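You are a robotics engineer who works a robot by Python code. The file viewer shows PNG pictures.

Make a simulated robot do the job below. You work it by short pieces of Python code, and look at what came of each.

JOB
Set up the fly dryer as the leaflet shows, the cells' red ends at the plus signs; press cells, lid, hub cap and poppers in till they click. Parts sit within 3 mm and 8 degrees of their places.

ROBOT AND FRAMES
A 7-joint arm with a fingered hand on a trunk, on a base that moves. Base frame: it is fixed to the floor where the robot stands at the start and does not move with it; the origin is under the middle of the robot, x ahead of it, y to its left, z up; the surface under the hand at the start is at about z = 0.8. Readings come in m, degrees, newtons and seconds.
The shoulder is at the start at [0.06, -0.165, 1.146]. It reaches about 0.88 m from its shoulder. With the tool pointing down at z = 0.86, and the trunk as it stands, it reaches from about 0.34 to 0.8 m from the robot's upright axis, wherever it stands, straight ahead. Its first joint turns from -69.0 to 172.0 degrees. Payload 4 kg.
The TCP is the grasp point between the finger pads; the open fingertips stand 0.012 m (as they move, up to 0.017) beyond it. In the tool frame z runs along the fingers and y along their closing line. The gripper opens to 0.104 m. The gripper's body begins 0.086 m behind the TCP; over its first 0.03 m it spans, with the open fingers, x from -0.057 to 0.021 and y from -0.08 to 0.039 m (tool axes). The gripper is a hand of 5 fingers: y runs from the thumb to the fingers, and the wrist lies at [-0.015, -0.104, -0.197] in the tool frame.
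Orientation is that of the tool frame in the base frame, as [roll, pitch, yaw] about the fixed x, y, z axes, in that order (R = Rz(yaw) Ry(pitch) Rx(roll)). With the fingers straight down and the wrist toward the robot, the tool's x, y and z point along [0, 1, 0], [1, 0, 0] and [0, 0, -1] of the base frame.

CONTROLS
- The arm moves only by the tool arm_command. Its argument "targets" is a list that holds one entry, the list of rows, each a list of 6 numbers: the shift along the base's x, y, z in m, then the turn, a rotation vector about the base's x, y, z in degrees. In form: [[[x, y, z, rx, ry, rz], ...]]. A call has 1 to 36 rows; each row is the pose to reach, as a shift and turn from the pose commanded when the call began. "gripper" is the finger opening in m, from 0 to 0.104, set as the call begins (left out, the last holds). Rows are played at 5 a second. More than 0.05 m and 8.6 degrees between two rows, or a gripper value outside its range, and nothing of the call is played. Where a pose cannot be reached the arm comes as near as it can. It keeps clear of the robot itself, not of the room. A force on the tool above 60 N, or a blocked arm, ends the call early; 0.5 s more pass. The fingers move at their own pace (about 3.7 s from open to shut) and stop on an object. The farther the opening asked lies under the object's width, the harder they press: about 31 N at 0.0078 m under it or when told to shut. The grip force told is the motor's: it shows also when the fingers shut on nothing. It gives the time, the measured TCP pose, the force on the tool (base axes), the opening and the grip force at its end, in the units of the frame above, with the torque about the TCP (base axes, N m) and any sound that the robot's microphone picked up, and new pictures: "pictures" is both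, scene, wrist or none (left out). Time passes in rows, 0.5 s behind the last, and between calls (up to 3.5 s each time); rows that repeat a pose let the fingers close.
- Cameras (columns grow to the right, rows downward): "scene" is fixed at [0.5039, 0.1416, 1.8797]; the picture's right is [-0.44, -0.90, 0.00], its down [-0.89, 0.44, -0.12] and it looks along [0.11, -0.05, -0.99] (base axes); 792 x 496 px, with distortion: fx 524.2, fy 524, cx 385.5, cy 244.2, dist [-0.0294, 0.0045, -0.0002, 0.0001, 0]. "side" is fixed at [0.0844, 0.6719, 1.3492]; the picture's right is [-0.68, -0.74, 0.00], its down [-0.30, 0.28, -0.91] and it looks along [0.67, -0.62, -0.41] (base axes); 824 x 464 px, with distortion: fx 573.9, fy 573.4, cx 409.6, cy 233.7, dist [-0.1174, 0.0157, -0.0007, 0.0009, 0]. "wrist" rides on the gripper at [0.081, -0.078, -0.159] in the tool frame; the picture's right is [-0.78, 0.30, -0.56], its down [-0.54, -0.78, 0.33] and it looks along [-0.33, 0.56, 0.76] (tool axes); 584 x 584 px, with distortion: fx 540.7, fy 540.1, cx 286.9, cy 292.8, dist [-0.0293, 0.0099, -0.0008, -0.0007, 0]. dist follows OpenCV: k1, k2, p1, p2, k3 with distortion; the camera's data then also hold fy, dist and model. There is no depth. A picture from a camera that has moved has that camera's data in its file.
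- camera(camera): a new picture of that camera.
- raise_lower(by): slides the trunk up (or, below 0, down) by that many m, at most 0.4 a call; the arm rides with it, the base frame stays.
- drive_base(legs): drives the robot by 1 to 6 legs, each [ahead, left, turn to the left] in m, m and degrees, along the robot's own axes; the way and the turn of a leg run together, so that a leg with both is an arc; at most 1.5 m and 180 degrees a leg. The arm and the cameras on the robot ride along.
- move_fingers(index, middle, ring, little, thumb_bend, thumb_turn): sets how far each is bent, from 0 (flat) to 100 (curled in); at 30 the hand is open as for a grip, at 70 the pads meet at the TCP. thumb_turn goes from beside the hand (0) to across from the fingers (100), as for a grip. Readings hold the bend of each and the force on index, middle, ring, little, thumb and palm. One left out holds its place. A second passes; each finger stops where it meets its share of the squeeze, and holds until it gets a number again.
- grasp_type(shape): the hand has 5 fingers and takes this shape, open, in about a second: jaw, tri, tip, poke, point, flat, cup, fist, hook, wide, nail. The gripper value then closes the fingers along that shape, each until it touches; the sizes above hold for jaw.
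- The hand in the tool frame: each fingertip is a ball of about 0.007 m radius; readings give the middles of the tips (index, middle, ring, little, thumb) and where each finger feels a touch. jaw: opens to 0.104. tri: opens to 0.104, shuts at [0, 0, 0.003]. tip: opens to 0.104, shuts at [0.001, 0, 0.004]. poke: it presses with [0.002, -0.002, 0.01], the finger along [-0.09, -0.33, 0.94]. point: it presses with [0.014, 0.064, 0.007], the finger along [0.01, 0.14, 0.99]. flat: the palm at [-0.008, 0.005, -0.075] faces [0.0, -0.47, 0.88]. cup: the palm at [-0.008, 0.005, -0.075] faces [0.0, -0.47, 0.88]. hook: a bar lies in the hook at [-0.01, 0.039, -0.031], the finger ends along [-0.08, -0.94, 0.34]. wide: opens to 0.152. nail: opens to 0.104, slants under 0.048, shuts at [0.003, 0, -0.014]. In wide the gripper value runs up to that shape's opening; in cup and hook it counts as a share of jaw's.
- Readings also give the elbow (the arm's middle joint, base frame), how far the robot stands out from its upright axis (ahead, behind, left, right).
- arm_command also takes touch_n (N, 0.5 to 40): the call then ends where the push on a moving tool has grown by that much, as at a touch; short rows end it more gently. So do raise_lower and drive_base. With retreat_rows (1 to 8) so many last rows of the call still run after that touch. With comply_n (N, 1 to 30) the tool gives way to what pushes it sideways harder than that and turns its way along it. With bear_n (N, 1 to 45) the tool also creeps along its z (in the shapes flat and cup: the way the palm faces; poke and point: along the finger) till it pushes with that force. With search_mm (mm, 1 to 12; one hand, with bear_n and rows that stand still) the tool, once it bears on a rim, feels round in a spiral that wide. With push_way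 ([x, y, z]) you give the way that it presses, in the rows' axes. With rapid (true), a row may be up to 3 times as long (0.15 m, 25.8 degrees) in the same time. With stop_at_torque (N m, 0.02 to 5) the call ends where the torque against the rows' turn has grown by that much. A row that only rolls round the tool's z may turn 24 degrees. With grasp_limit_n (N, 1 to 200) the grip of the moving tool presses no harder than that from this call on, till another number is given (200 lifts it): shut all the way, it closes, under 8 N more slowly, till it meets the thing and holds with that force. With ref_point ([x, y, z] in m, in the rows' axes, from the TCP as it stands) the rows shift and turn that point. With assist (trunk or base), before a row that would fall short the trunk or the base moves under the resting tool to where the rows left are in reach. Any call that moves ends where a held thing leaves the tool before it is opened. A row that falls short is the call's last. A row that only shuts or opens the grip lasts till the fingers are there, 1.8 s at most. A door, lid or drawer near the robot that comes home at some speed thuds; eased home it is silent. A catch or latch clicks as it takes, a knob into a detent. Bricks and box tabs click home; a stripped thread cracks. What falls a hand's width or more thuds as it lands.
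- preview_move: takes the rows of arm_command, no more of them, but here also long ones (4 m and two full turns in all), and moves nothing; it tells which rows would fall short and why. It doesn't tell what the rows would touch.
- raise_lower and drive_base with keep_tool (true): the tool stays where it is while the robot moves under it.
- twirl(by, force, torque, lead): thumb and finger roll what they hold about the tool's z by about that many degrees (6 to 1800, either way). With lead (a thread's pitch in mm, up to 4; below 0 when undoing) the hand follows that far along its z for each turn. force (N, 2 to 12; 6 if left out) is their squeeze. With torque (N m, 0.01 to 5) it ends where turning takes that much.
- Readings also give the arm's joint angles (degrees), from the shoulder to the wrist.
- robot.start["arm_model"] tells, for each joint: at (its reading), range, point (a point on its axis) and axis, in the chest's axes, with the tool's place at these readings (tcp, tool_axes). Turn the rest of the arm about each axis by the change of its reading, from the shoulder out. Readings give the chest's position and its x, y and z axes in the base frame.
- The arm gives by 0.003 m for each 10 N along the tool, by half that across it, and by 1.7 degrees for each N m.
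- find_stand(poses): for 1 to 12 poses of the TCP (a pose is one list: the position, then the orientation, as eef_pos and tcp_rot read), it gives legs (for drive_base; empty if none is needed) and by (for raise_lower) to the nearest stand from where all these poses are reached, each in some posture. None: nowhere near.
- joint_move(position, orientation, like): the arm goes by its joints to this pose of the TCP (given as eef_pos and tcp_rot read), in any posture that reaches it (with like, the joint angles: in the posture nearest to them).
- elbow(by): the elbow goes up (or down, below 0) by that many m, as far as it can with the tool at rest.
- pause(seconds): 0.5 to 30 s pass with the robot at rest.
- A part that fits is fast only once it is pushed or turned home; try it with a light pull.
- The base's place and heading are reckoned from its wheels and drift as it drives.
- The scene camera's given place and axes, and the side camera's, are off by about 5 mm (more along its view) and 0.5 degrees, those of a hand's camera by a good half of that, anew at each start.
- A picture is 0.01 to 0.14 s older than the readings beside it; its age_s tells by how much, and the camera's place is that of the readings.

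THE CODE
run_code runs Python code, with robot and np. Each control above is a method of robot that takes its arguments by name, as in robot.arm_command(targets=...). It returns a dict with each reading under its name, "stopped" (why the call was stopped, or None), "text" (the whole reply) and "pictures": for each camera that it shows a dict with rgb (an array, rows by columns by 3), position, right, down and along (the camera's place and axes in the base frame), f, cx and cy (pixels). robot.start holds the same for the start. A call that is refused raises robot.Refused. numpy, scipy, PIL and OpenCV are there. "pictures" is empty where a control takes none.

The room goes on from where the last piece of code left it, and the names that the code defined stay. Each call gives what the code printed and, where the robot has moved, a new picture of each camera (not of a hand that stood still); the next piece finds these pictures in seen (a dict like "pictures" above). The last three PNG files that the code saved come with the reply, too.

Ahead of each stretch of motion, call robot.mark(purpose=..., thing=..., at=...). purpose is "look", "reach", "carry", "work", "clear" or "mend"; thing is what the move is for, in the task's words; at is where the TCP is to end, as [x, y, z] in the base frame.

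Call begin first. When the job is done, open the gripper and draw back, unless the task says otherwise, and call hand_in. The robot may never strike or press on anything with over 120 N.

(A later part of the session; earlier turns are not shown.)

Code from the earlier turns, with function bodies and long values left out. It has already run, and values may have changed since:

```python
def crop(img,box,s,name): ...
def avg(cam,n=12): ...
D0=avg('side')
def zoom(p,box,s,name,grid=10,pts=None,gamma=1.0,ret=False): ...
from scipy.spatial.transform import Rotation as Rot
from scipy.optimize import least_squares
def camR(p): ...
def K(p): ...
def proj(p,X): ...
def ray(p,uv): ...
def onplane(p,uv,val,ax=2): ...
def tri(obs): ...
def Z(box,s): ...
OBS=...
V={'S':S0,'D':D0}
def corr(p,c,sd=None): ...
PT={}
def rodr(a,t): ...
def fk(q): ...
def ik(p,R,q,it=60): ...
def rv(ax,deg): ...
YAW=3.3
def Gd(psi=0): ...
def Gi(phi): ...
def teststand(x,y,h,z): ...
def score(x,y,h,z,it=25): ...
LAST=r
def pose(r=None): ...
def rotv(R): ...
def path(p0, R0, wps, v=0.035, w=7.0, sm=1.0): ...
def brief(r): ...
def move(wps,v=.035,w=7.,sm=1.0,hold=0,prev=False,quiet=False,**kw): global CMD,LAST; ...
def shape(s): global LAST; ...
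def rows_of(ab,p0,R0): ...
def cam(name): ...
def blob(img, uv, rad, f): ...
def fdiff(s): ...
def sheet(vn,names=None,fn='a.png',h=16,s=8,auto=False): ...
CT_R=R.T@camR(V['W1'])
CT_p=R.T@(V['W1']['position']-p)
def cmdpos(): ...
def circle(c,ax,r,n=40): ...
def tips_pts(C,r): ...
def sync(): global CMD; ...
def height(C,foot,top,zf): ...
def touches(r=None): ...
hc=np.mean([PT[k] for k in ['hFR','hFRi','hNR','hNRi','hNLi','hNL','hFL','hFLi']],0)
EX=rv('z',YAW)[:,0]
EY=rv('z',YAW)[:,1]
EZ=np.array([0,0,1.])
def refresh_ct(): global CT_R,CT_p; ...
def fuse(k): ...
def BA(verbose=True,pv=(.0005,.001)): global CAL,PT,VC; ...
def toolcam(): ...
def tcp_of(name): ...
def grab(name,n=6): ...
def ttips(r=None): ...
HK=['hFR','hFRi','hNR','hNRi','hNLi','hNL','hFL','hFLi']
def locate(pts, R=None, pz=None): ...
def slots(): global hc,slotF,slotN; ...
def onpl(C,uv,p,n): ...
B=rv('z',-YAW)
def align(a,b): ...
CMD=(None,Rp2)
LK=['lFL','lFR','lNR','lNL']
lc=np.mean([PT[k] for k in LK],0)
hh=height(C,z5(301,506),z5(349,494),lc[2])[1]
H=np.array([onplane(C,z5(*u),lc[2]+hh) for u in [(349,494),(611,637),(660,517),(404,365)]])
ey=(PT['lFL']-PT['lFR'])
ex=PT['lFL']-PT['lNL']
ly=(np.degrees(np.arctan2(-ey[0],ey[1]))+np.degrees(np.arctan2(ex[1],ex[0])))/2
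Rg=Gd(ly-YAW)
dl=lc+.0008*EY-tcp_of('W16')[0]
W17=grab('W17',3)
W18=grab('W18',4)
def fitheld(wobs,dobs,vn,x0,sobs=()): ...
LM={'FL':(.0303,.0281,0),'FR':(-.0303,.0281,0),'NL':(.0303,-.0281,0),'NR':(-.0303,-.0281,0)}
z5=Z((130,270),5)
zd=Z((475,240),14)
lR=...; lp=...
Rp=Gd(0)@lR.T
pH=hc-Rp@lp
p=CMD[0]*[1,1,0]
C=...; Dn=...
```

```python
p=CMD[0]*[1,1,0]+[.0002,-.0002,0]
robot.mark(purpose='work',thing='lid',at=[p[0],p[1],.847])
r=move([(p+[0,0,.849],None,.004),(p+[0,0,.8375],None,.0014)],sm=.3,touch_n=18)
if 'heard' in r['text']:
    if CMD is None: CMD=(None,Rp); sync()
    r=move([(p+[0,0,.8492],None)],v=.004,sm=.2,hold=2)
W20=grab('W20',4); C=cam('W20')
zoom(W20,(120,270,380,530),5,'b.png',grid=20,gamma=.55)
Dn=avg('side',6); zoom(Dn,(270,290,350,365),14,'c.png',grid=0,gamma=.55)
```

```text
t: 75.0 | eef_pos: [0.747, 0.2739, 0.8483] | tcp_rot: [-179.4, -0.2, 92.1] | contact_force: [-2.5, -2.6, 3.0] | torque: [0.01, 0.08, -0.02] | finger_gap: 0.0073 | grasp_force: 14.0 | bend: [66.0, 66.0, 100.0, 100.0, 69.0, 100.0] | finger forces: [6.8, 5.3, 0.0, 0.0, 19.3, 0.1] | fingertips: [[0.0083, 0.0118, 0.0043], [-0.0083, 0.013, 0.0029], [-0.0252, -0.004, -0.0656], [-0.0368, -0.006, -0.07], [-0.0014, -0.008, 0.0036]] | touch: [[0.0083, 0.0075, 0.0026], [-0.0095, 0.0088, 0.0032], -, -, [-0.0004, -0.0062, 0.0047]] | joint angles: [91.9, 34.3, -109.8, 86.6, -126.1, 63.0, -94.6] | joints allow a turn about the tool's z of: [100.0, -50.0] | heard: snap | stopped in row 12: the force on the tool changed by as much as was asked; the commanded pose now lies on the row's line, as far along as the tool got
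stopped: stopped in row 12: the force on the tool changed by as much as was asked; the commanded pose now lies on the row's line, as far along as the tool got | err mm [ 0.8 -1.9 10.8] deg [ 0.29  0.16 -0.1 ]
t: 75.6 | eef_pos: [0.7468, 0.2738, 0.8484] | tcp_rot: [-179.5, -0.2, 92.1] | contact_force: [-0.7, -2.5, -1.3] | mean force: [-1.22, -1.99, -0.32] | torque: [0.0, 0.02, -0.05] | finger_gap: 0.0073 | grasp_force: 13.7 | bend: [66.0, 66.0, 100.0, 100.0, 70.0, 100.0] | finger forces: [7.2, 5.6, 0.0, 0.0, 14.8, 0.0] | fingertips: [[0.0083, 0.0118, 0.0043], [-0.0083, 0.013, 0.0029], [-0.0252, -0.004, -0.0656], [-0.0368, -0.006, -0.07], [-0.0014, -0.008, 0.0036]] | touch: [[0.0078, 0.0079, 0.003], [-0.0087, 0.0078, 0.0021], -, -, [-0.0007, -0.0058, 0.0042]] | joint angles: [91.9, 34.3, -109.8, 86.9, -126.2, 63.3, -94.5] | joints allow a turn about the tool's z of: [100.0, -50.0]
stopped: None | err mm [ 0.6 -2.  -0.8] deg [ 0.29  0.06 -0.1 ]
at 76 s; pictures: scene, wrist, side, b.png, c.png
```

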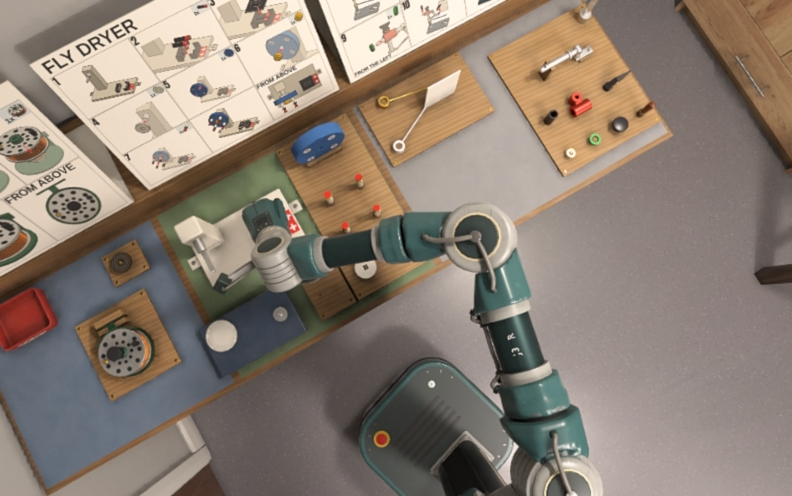

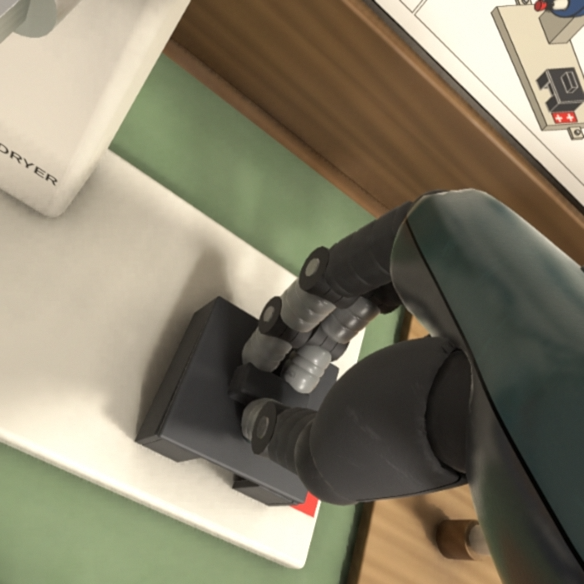

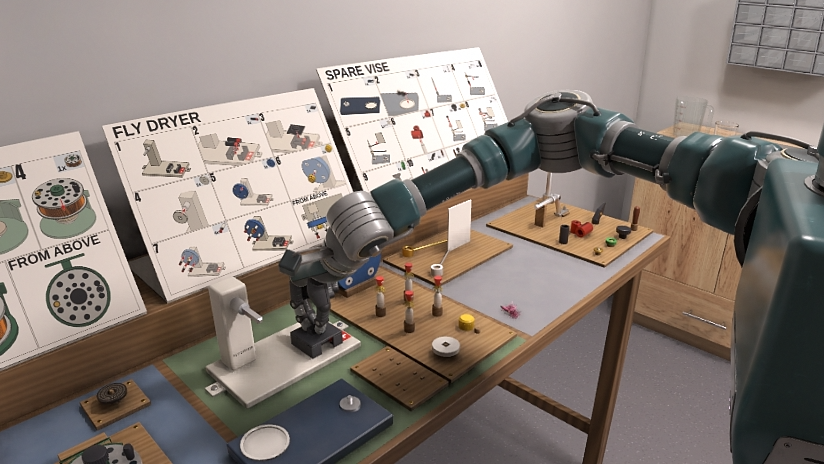

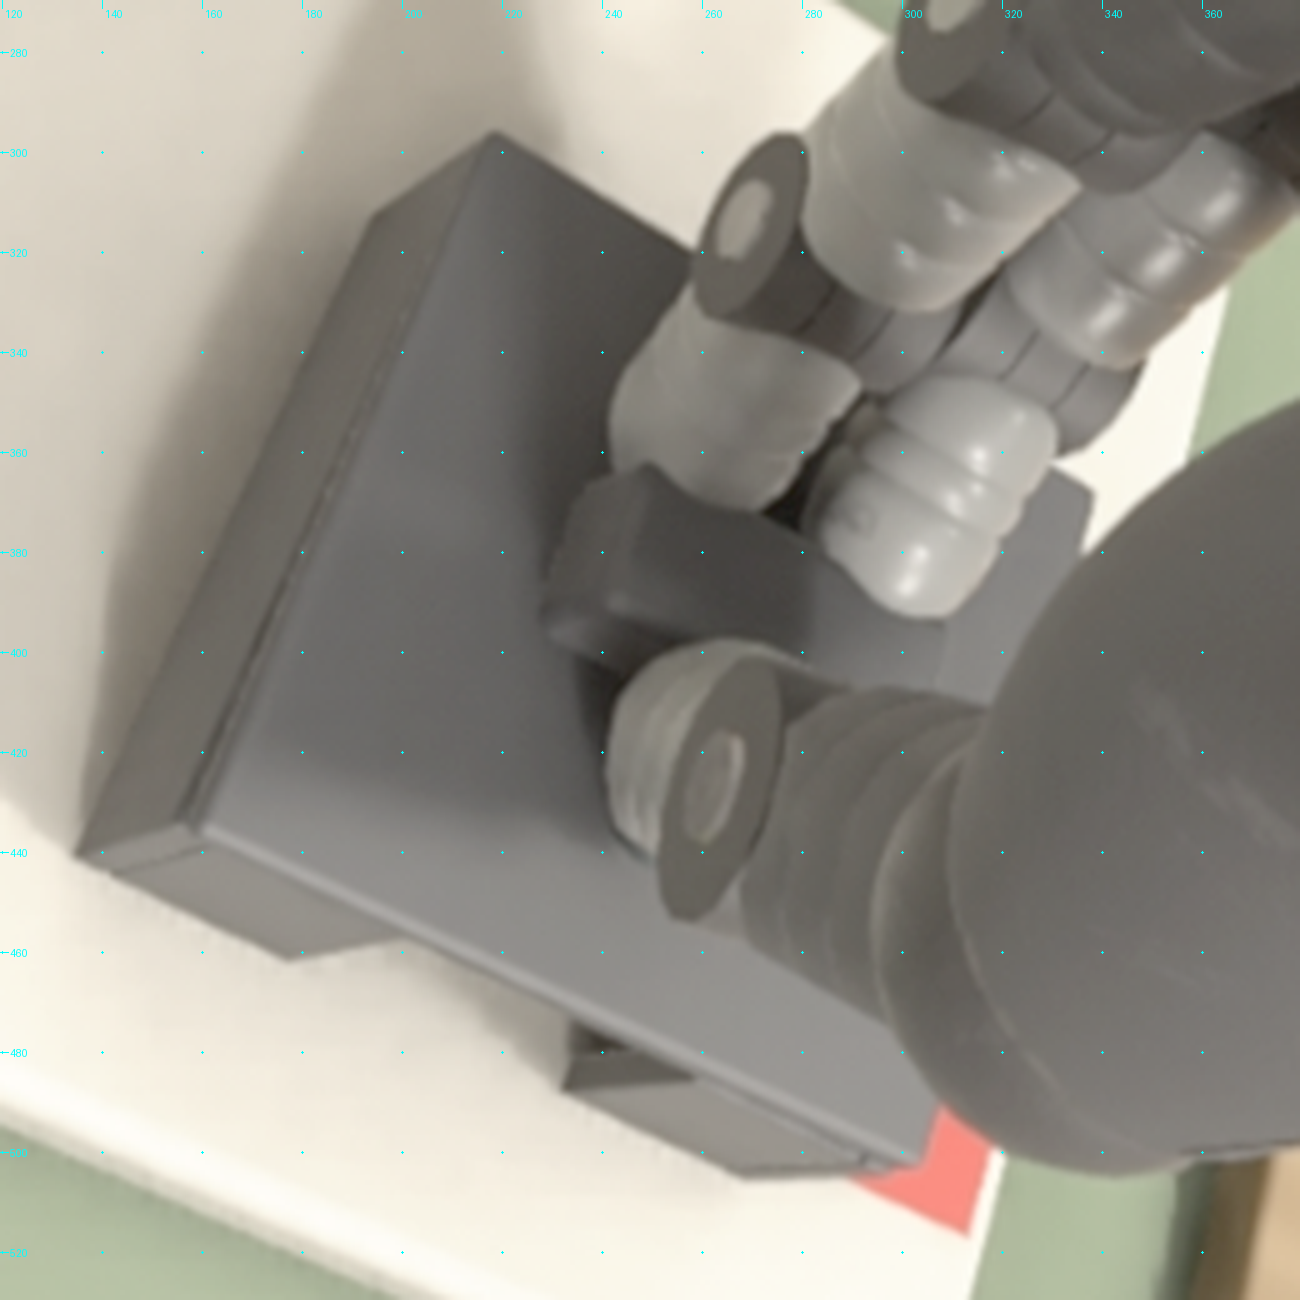

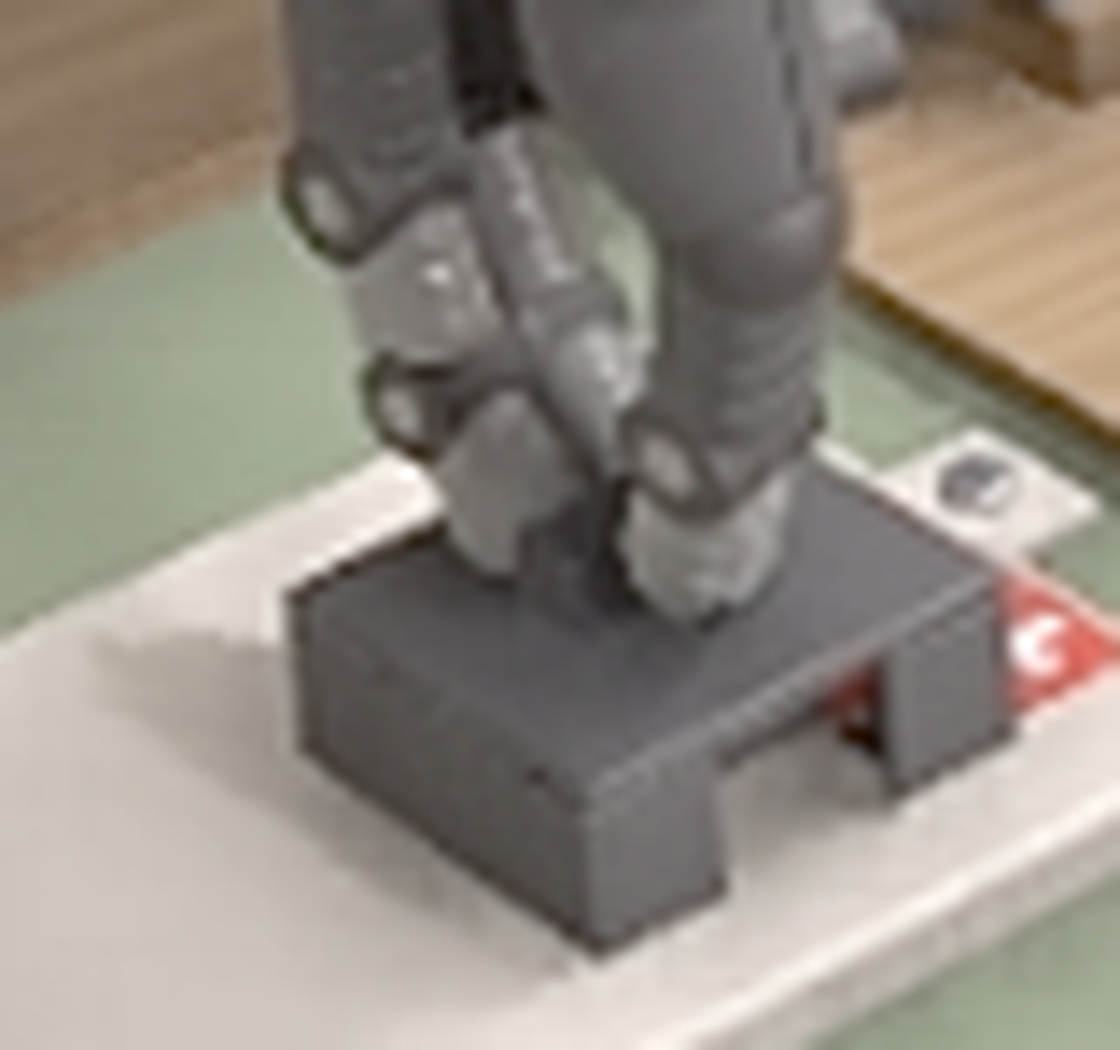

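```python
r=move([(CMD[0]+[0,0,.002],None)],v=.003,sm=.1,hold=2)
if r['mean force'][2]<-1.5:
    robot.mark(purpose='clear',thing='lid',at=list(CMD[0]+[0,0,.03]))
    move([(CMD[0]+[0,0,-.001],None)],sm=.1,hold=0,gripper=.024)
BA(verbose=['disc','shaft']); TC=toolcam()
z9=Z((0,190),9); C=VC['W3']
zoom(V['W4'],(10,90,180,240),7,'a.png',grid=10)
zoom(V['W19'],(0,0,130,100),8,'b.png',grid=10)
zoom(D0,(225,290,270,330),24,'c.png',grid=5)
```

```text
t: 76.3 | eef_pos: [0.7455, 0.2757, 0.8476] | tcp_rot: [-179.5, 0.1, 92.2] | contact_force: [-0.2, -3.1, -6.4] | mean force: [-0.43, -1.91, -5.52] | torque: [-0.03, 0.0, -0.02] | finger_gap: 0.007 | grasp_force: 13.8 | bend: [66.0, 66.0, 100.0, 100.0, 70.0, 100.0] | finger forces: [7.0, 5.5, 0.1, 0.0, 12.8, 0.0] | fingertips: [[0.0083, 0.0118, 0.0043], [-0.0083, 0.013, 0.0029], [-0.0252, -0.004, -0.0656], [-0.0368, -0.006, -0.07], [-0.0014, -0.008, 0.0036]] | touch: [[0.0082, 0.0079, 0.0039], [-0.0095, 0.0084, 0.0032], -, -, [-0.0012, -0.0043, 0.003]] | joint angles: [92.1, 34.4, -109.8, 87.2, -126.2, 63.5, -94.4] | joints allow a turn about the tool's z of: [100.0, -50.0]
stopped: None | err mm [-0.7 -0.1 -3.6] deg [-0.01  0.05 -0.  ]
t: 77.7 | eef_pos: [0.7449, 0.2733, 0.8484] | tcp_rot: [-179.6, -0.1, 92.3] | contact_force: [0.6, 0.5, -0.3] | torque: [-0.01, -0.02, 0.01] | finger_gap: 0.0231 | grasp_force: 0.1 | bend: [60.0, 61.0, 96.0, 98.0, 62.0, 100.0] | finger forces: [0.1, 0.0, 0.0, 0.0, 0.1, 0.0] | fingertips: [[0.0086, 0.0185, 0.0045], [-0.008, 0.0197, 0.0038], [-0.0247, -0.0063, -0.0573], [-0.0374, -0.0081, -0.0655], [-0.0007, -0.0201, 0.0032]] | joint angles: [92.0, 34.7, -109.8, 87.3, -126.4, 63.2, -94.4] | joints allow a turn about the tool's z of: [100.0, -50.0]
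stopped: None | err mm [-1.3 -2.5 -1.8] deg [ 0.19 -0.04  0.1 ]
cost 63.1 n 276 W [ 2.4213 -0.9373  3.0836] [-0.1473 -0.2987 -0.148 ]
{'W0': [0.0, -0.0, -0.0], 'W1': [0.1, -0.1, 0.3], 'W2': [-0.5, 0.2, -0.4], 'W3': [-0.3, -0.0, -0.5], 'W4': [0.2, -0.2, 0.4], 'W5': [0.4, 0.1, 0.0], 'W8': [0.4, 0.4, -0.1], 'W10': [-0.1, 0.1, -0.2], 'W12': [-0.4, -0.3, 0.3], 'W13': [0.1, -0.3, 0.1], 'W16': [0.1, 0.2, 0.1]}
shaft [0.7044 0.3872 0.9275] [1.  0.7 1.2] {'S': [-0.3, -0.1], 'D': [0.2, 0.1]}
disc [0.5962 0.1352 0.8245] [0.3 0.3 0.7] {'S': [0.1, 0.0], 'D': [0.2, -0.1], 'W3': [-0.0, -0.0], 'W4': [0.0, 0.2]}
at 78 s; pictures: scene, wrist, side, a.png, b.png, c.png
```

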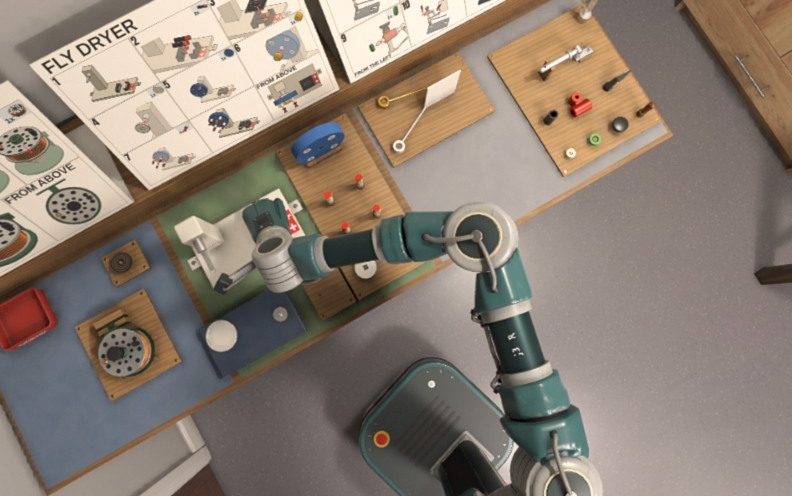

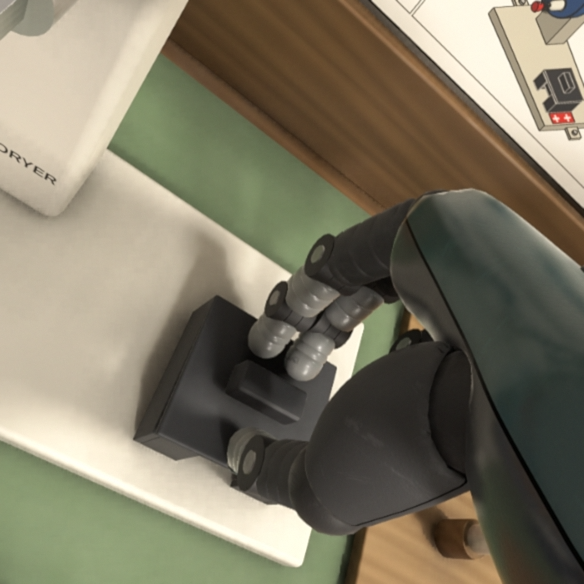

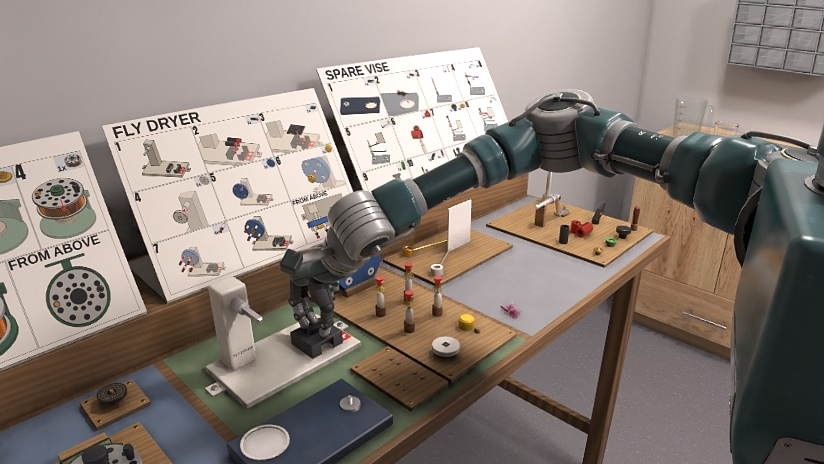

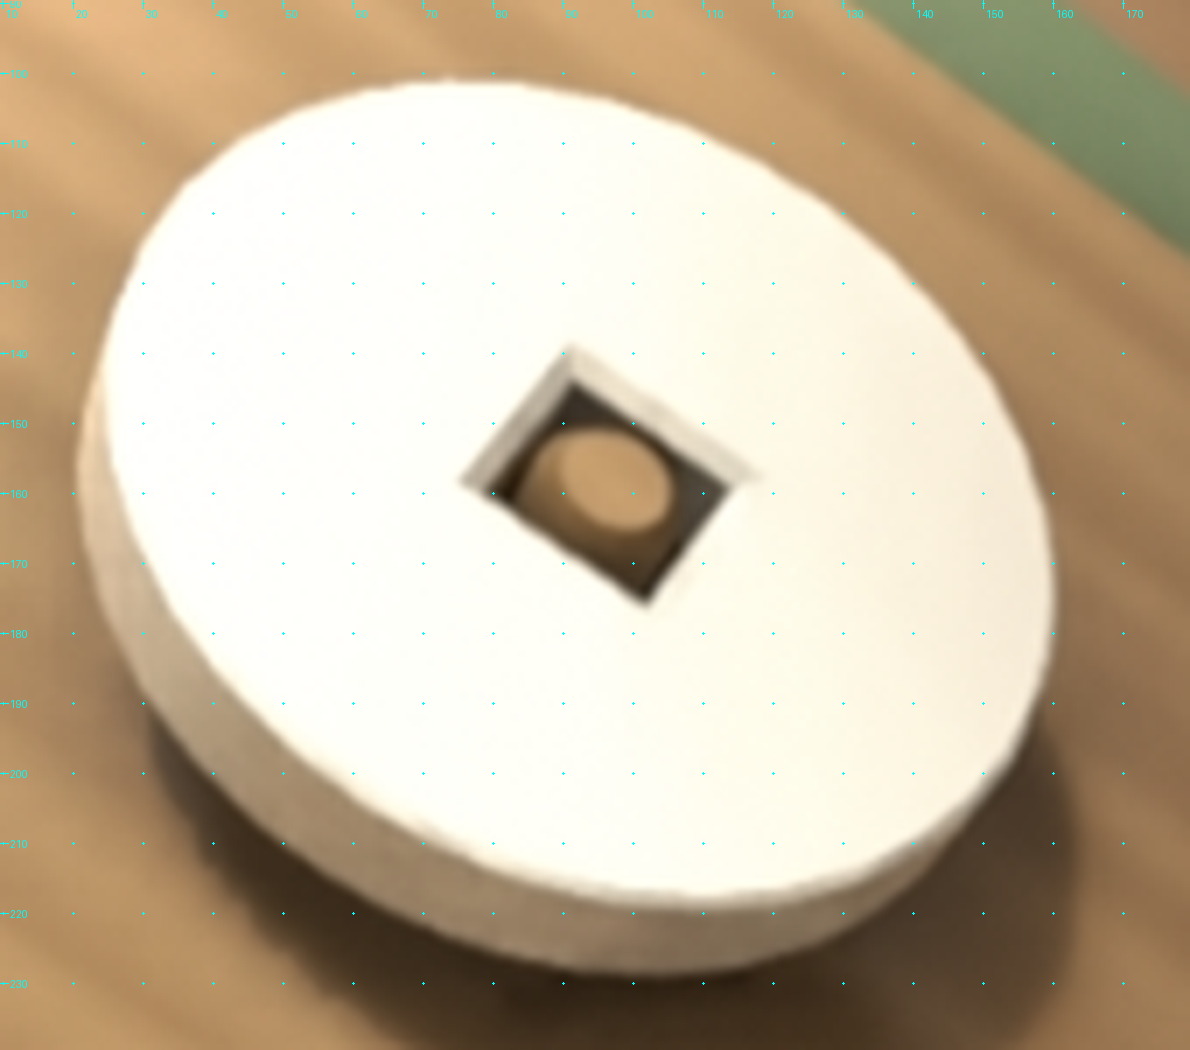

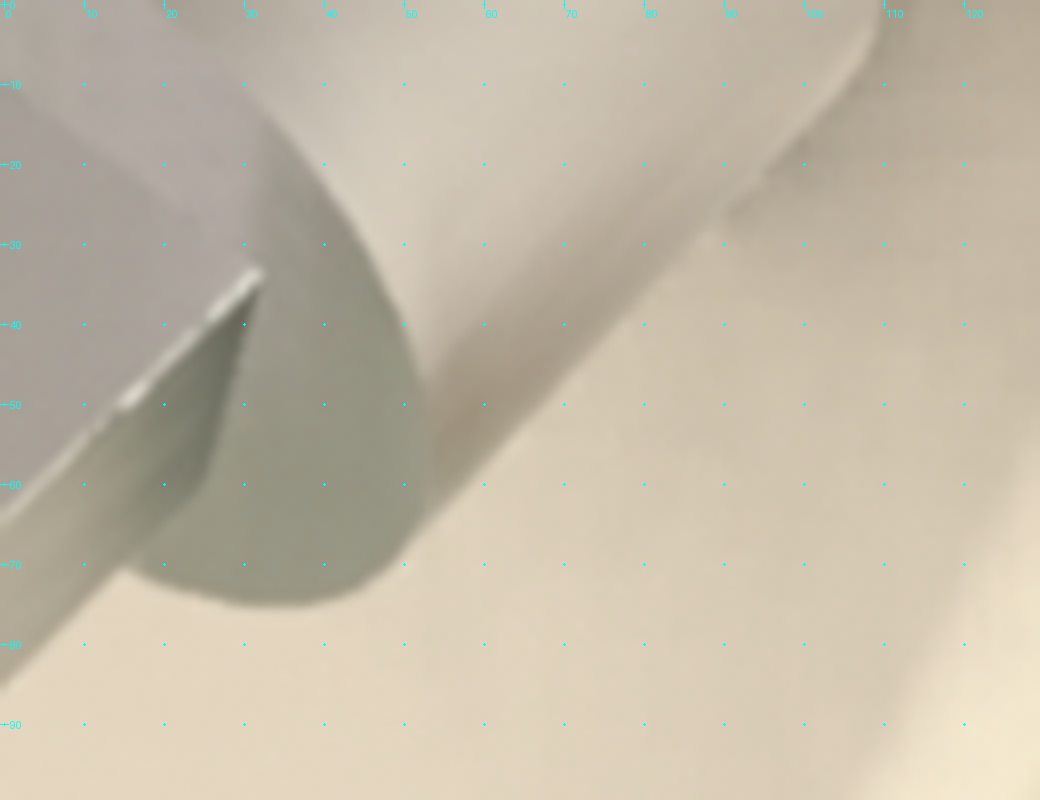

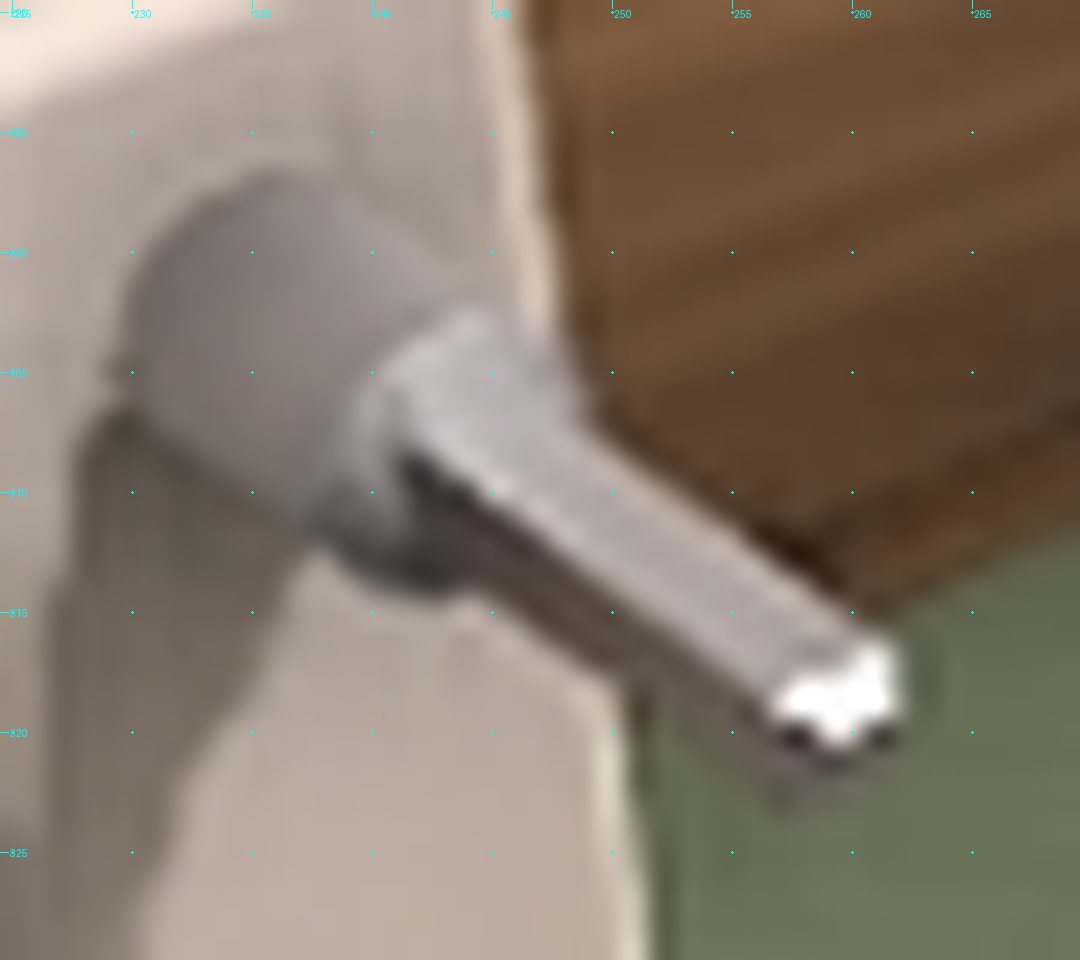

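```python
a=Z((10,90),7); z9=Z((0,190),9); C4=VC['W4']; C3=VC['W3']
cor=[tri([(C4,a(*u)),(C3,z9(*v))]) for u,v in [((571,340),(411,368)),((765,476),(612,500)),((456,481),(285,535))]]
for c in cor: print(c)
top4=[a(*u) for u in [(470,80),(200,172),(102,380),(150,580),(320,765),(520,868),(700,893),(900,852),(1015,745),(1054,590),(985,370),(800,185)]]
top3=[z9(*u) for u in [(370,90),(100,160),(100,828),(300,930),(490,958),(700,922),(880,745),(925,575),(860,365),(650,155)]]
bot4=[a(*u) for u in [(78,480),(150,705),(300,862),(480,948),(650,977),(850,935)]]
def rimres(C,uvs,c,n,r): return [np.linalg.norm(onpl(C,u,c,n)-c)-r for u in uvs]
def f(x):
    c=x[:3]; return np.r_[rimres(C4,top4,c,EZ,x[3]),rimres(C3,top3,c,EZ,x[3]),rimres(C4,bot4,c-[0,0,x[4]],EZ,x[3]),(c[:2]-PT['disc'][:2])]
s=least_squares(f,[.596,.135,.825,.022,.006],x_scale=.001); print(s.x,np.abs(s.fun).max()); dc=s.x[:3]
Q=np.array([onplane(C4,a(*u),dc[2]-.001) for u in [(573,378),(733,488),(647,608),(480,491)]]); print([B@(q-dc) for q in Q])
print([np.degrees(np.arctan2(*(Q[(i+1)%4]-Q[i])[1::-1]))%90 for i in range(4)])
b=Z((0,0),8); c=Z((225,290),24); C=cam('W19')
print(tri([(C,b(263,272)),(VC['D'],c(405,445))]))
for u in [(263,272),(205,488)]: print(onplane(C,b(*u),.9315),onplane(C,b(*u),.9235))
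for psi,phi in [(-90,90),(-150,60),(-60,60),(-135,45)]:
    p0,R0=CMD; pd=dc*[1,1,0]; sh=PT['shaft']
    ab=[(p0+[0,0,.03],R0),(pd+[0,0.02,.89],Gd(psi/2)),(pd+[0,0,.87],Gd(psi)),(pd+[0,0,.825],Gd(psi)),(pd+[0,0,.86],Gd(psi))]
    ab+=path(*ab[-1],[(sh-.04*EX,Gi(phi))],sm=.1)[1::2]+[(sh-.04*EX,Gi(phi)),(sh+.04*EX,Gi(phi))]
    print(psi,phi,robot.preview_move(targets=[rows_of(ab,p0,R0)])['text'].split('\n')[0])
```

```text
(array([0.5909, 0.1296, 0.8243]), [array([0.4, 0.2]), array([-0.3, -0.1])])
(array([0.5911, 0.1403, 0.8255]), [array([0.3, 0.2]), array([-0.3, -0.1])])
(array([0.6018, 0.1304, 0.8247]), [array([0.5, 0.2]), array([-0.4, -0.2])])
[0.5961 0.1352 0.8245 0.022  0.008 ] 0.0004729111152514433
[array([-0.0044, -0.0043, -0.001 ]), array([-0.0045,  0.0044, -0.001 ]), array([ 0.0043,  0.0045, -0.001 ]), array([ 0.0042, -0.0043, -0.001 ])]
[np.float64(3.9945466391262983), np.float64(4.200953230782569), np.float64(2.4645587582380273), np.float64(2.880156043351093)]
(array([0.7547, 0.3888, 0.9221]), [array([ 0.6, -4.5]), array([0.5, 0.4])])
[0.7454 0.3848 0.9315] [0.7524 0.3877 0.9235]
[0.7392 0.3821 0.9315] [0.7457 0.3848 0.9235]
-90 90 every row is in reach
-150 60 every row is in reach
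-60 60 every row is in reach
-135 45 every row is in reach
at 78 s; pictures: scene, wrist, side
```

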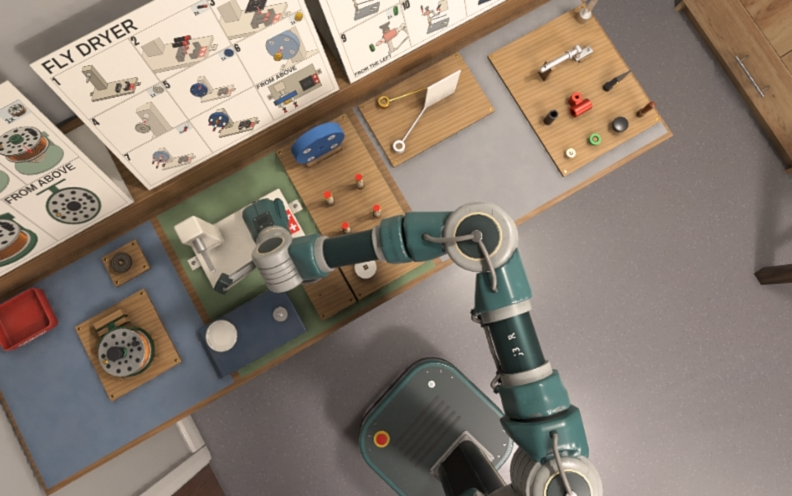

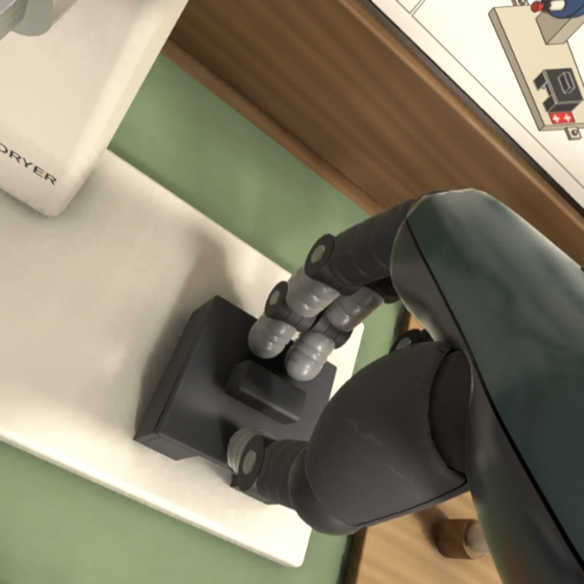

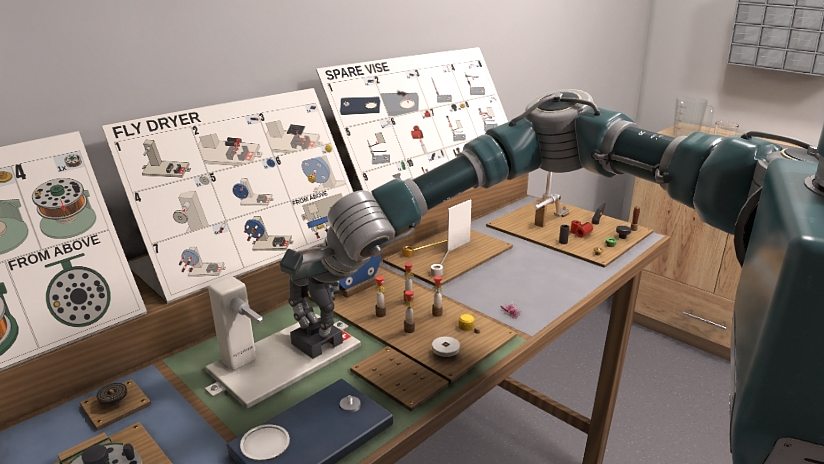

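```python
print(CMD[0],sync())
pd=dc*[1,1,0]; Rg=Gd(-60); pg=pd-.0008*Rg[:,1]
robot.mark(purpose='reach',thing='white disc',at=[pg[0],pg[1],.824])
p=CMD[0].copy()
move([(p+[0,0,.022],None,.015),(pg+[.035,.06,.885],Gd(-40)),(pg+[0,0,.868],Rg),(pg+[0,0,.845],None,.012)],sm=.8,gripper=.062)
W21=grab('W21',4); C=cam('W21')
zoom(W21,(130,280,390,540),5,'b.png',grid=20,pts=np.vstack([proj(C,circle(dc,EZ,.022)),proj(C,dc),ttips()]))
```

```text
[0.7462 0.2758 0.8502] [0.7462 0.2759 0.8498]
t: 81.5 | eef_pos: [0.5949, 0.1358, 0.8441] | tcp_rot: [179.7, -0.2, 33.3] | contact_force: [-0.4, 0.2, -0.1] | torque: [-0.02, 0.02, 0.01] | finger_gap: 0.0644 | grasp_force: 0.0 | bend: [46.0, 46.0, 95.0, 96.0, 44.0, 100.0] | finger forces: [0.0, 0.1, 0.0, 0.1, 0.1, 0.0] | fingertips: [[0.0091, 0.0381, 0.0043], [-0.0081, 0.0376, 0.003], [-0.025, -0.0065, -0.0549], [-0.0364, -0.0097, -0.061], [-0.0004, -0.0391, 0.0032]] | joint angles: [93.3, 44.7, -113.1, 115.4, -116.1, 102.5, -30.2] | joints allow a turn about the tool's z of: [230.0, -110.0]
stopped: None | err mm [-0.8 -0.  -0.9] deg [-0.14 -0.33 -0.  ]
at 82 s; pictures: scene, wrist, side, b.png
```

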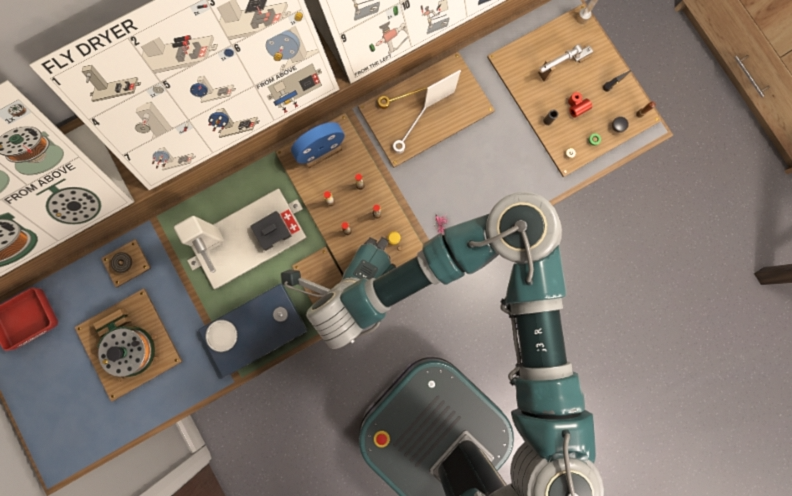

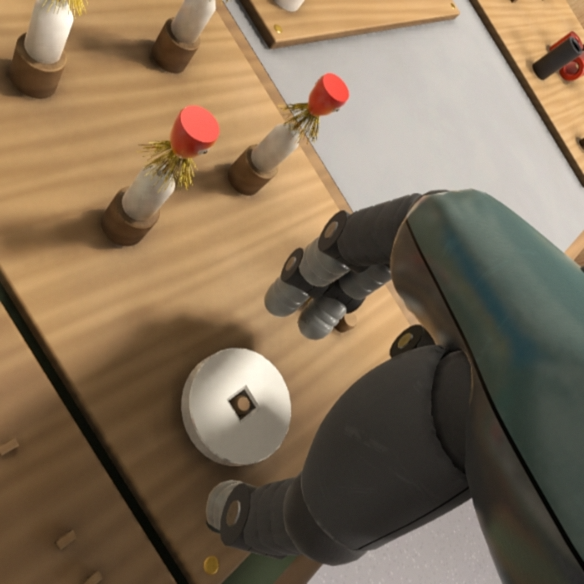

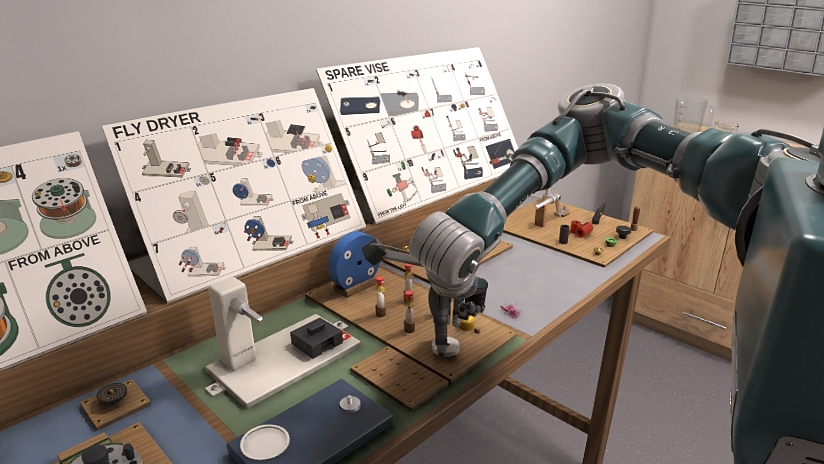

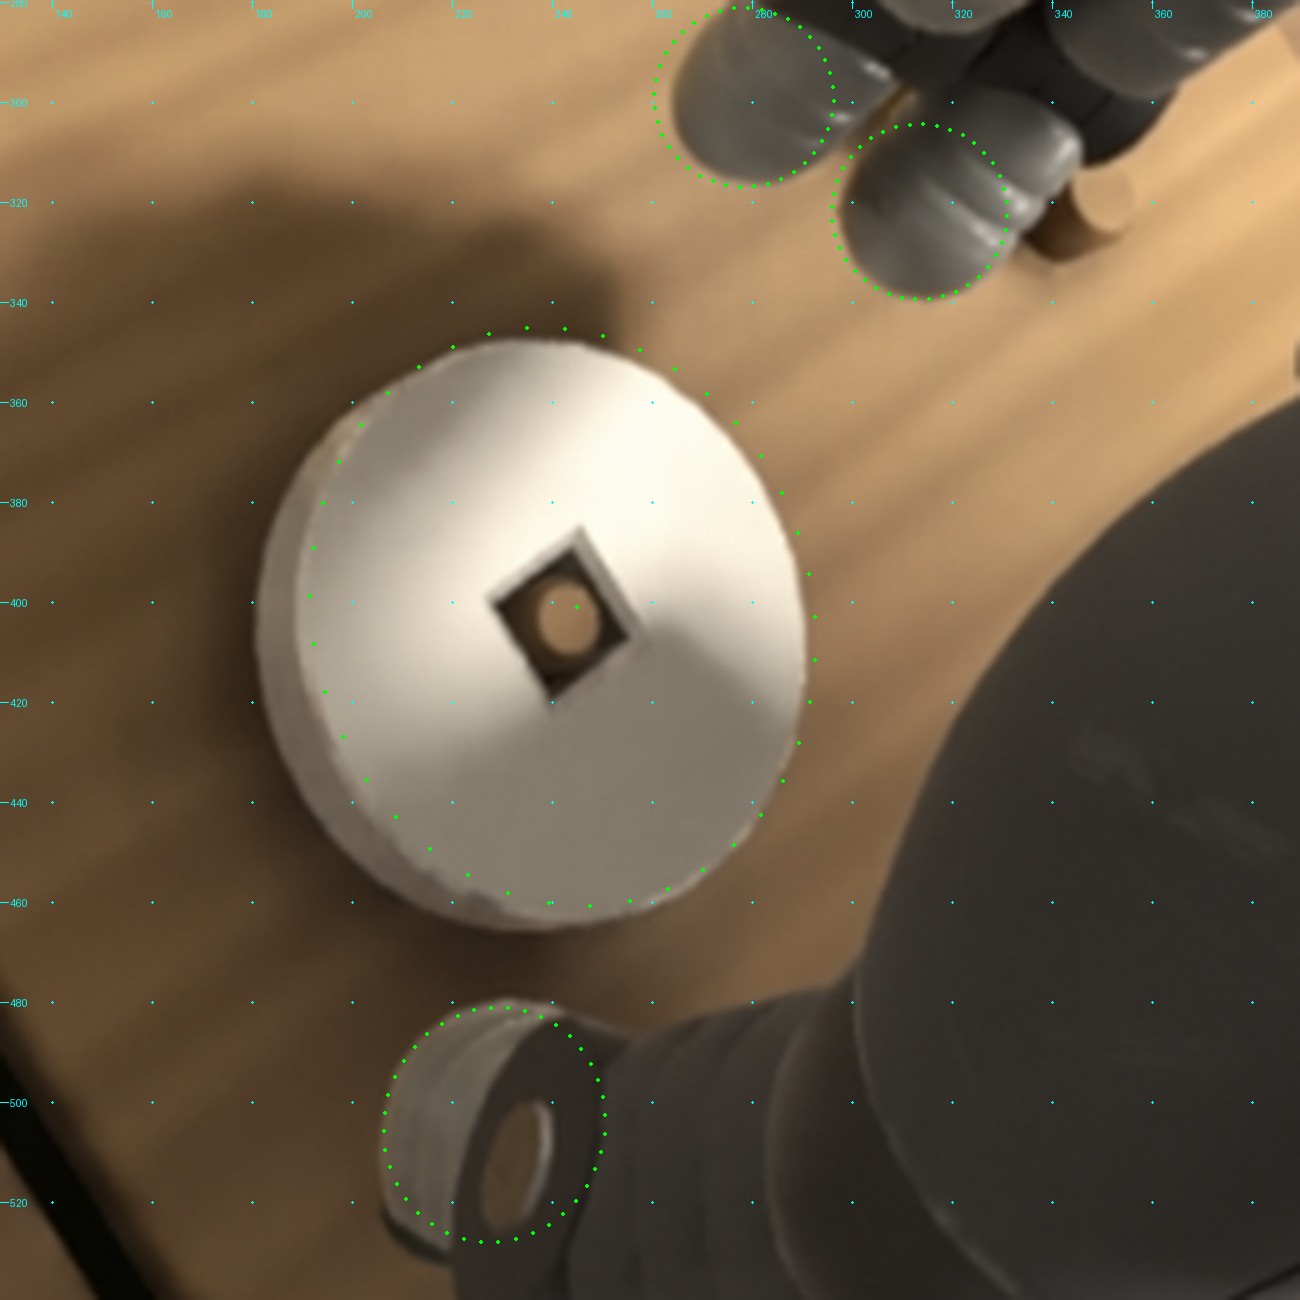

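```python
def fuse(k):
    V[k].setdefault('raw',(np.array(V[k]['position']),camR(V[k])))
    p,R=pose(V[k]['r']); Ps=[V[k]['raw'][0],p+R@CT_p]; Rs=[V[k]['raw'][1],R@CT_R]
    if V[k].get('cmd') is not None:
        p,R=V[k]['cmd']; Ps+=[p+R@CT_p]; Rs+=[R@CT_R]
    V[k]['position']=np.mean(Ps,0); Rm=Rot.from_matrix(Rs).mean().as_matrix(); V[k]['right'],V[k]['down'],V[k]['along']=Rm.T
def grab(name,n=6):
    p=avg('wrist',n); p['stand']=1; p['r']={k:v for k,v in LAST.items() if k!='pictures'}
    p['cmd']=CMD if np.linalg.norm(LAST['contact_force'])<2 else None
    V[name]=p; VC.pop(name,None); fuse(name); return p
V['W21']['cmd']=CMD; fuse('W21')
OBS['disc']['W21']=Z((130,280),5)(569,618)
move([(pg+[0,0,.824],None)],v=.007,sm=.5,gripper=.054)
move([(CMD[0],None)],sm=.1,hold=1,gripper=0.0,grasp_limit_n=12)
if LAST['finger_gap']>.035 and LAST['grasp_force']>8:
    robot.mark(purpose='carry',thing='white disc',at=[.745,.39,.9275])
    move([(pg+[0,0,.85],None)],v=.009,sm=.5)
W22=grab('W22',4)
zoom(W22,(170,280,370,490),6,'b.png',grid=20)
Dn=avg('side',6); zoom(Dn,(415,295,485,365),14,'c.png',grid=0,gamma=.8)
add21=sheet('W21',names=['pC','pD','k2','v6'],fn='a.png',h=28,s=5)
```

```text
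t: 82.8 | eef_pos: [0.5967, 0.1358, 0.8241] | tcp_rot: [-180.0, 0.0, 33.3] | contact_force: [0.2, 0.7, 0.1] | torque: [0.0, -0.06, -0.02] | finger_gap: 0.054 | grasp_force: 0.0 | bend: [49.0, 49.0, 95.0, 96.0, 49.0, 100.0] | finger forces: [0.0, 0.0, 0.1, 0.1, 0.0, 0.1] | fingertips: [[0.0089, 0.0336, 0.0035], [-0.0081, 0.0341, 0.0042], [-0.025, -0.0065, -0.0549], [-0.0364, -0.0097, -0.061], [0.0001, -0.035, 0.0032]] | joint angles: [91.0, 43.9, -114.1, 113.9, -118.1, 100.7, -29.5] | joints allow a turn about the tool's z of: [230.0, -110.0]
stopped: None | err mm [ 1.  -0.   0.1] deg [0. 0. 0.]
t: 84.5 | eef_pos: [0.5966, 0.1357, 0.8244] | tcp_rot: [-180.0, 0.0, 33.3] | contact_force: [0.2, -1.4, -0.2] | mean force: [0.22, -0.35, -0.09] | torque: [-0.05, -0.01, 0.01] | finger_gap: 0.0373 | grasp_force: 9.2 | bend: [56.0, 57.0, 99.0, 100.0, 55.0, 100.0] | finger forces: [4.1, 3.8, 0.0, 0.0, 7.2, 0.0] | fingertips: [[0.0085, 0.0251, 0.0041], [-0.0082, 0.0253, 0.0042], [-0.0249, -0.0078, -0.0617], [-0.0364, -0.008, -0.067], [0.0002, -0.0279, 0.0029]] | touch: [[0.0066, 0.0201, 0.0035], [-0.0067, 0.02, 0.0037], -, -, [0.001, -0.0222, 0.0033]] | joint angles: [91.0, 43.9, -114.1, 114.0, -118.1, 100.8, -29.5] | joints allow a turn about the tool's z of: [230.0, -110.0]
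stopped: None | err mm [ 0.9 -0.1  0.4] deg [0. 0. 0.]
t: 85.7 | eef_pos: [0.5972, 0.1353, 0.8507] | tcp_rot: [-180.0, 0.0, 33.3] | contact_force: [-0.5, 0.2, 0.4] | torque: [0.0, 0.0, 0.0] | finger_gap: 0.037 | grasp_force: 12.1 | bend: [57.0, 57.0, 100.0, 100.0, 55.0, 100.0] | finger forces: [5.2, 4.9, 0.0, 0.0, 10.3, 0.0] | fingertips: [[0.0085, 0.024, 0.004], [-0.0087, 0.0241, 0.0023], [-0.025, -0.0052, -0.0659], [-0.0371, -0.007, -0.0709], [-0.0011, -0.0282, 0.0031]] | touch: [[0.0068, 0.0199, 0.0035], [-0.0076, 0.0201, 0.0045], -, -, [-0.0004, -0.0226, 0.0032]] | joint angles: [93.7, 45.0, -112.5, 115.7, -115.6, 103.1, -30.7] | joints allow a turn about the tool's z of: [230.0, -110.0]
stopped: None | err mm [ 1.5 -0.5  0.7] deg [0. 0. 0.]
at 86 s; pictures: scene, wrist, side, b.png, c.png, a.png
```

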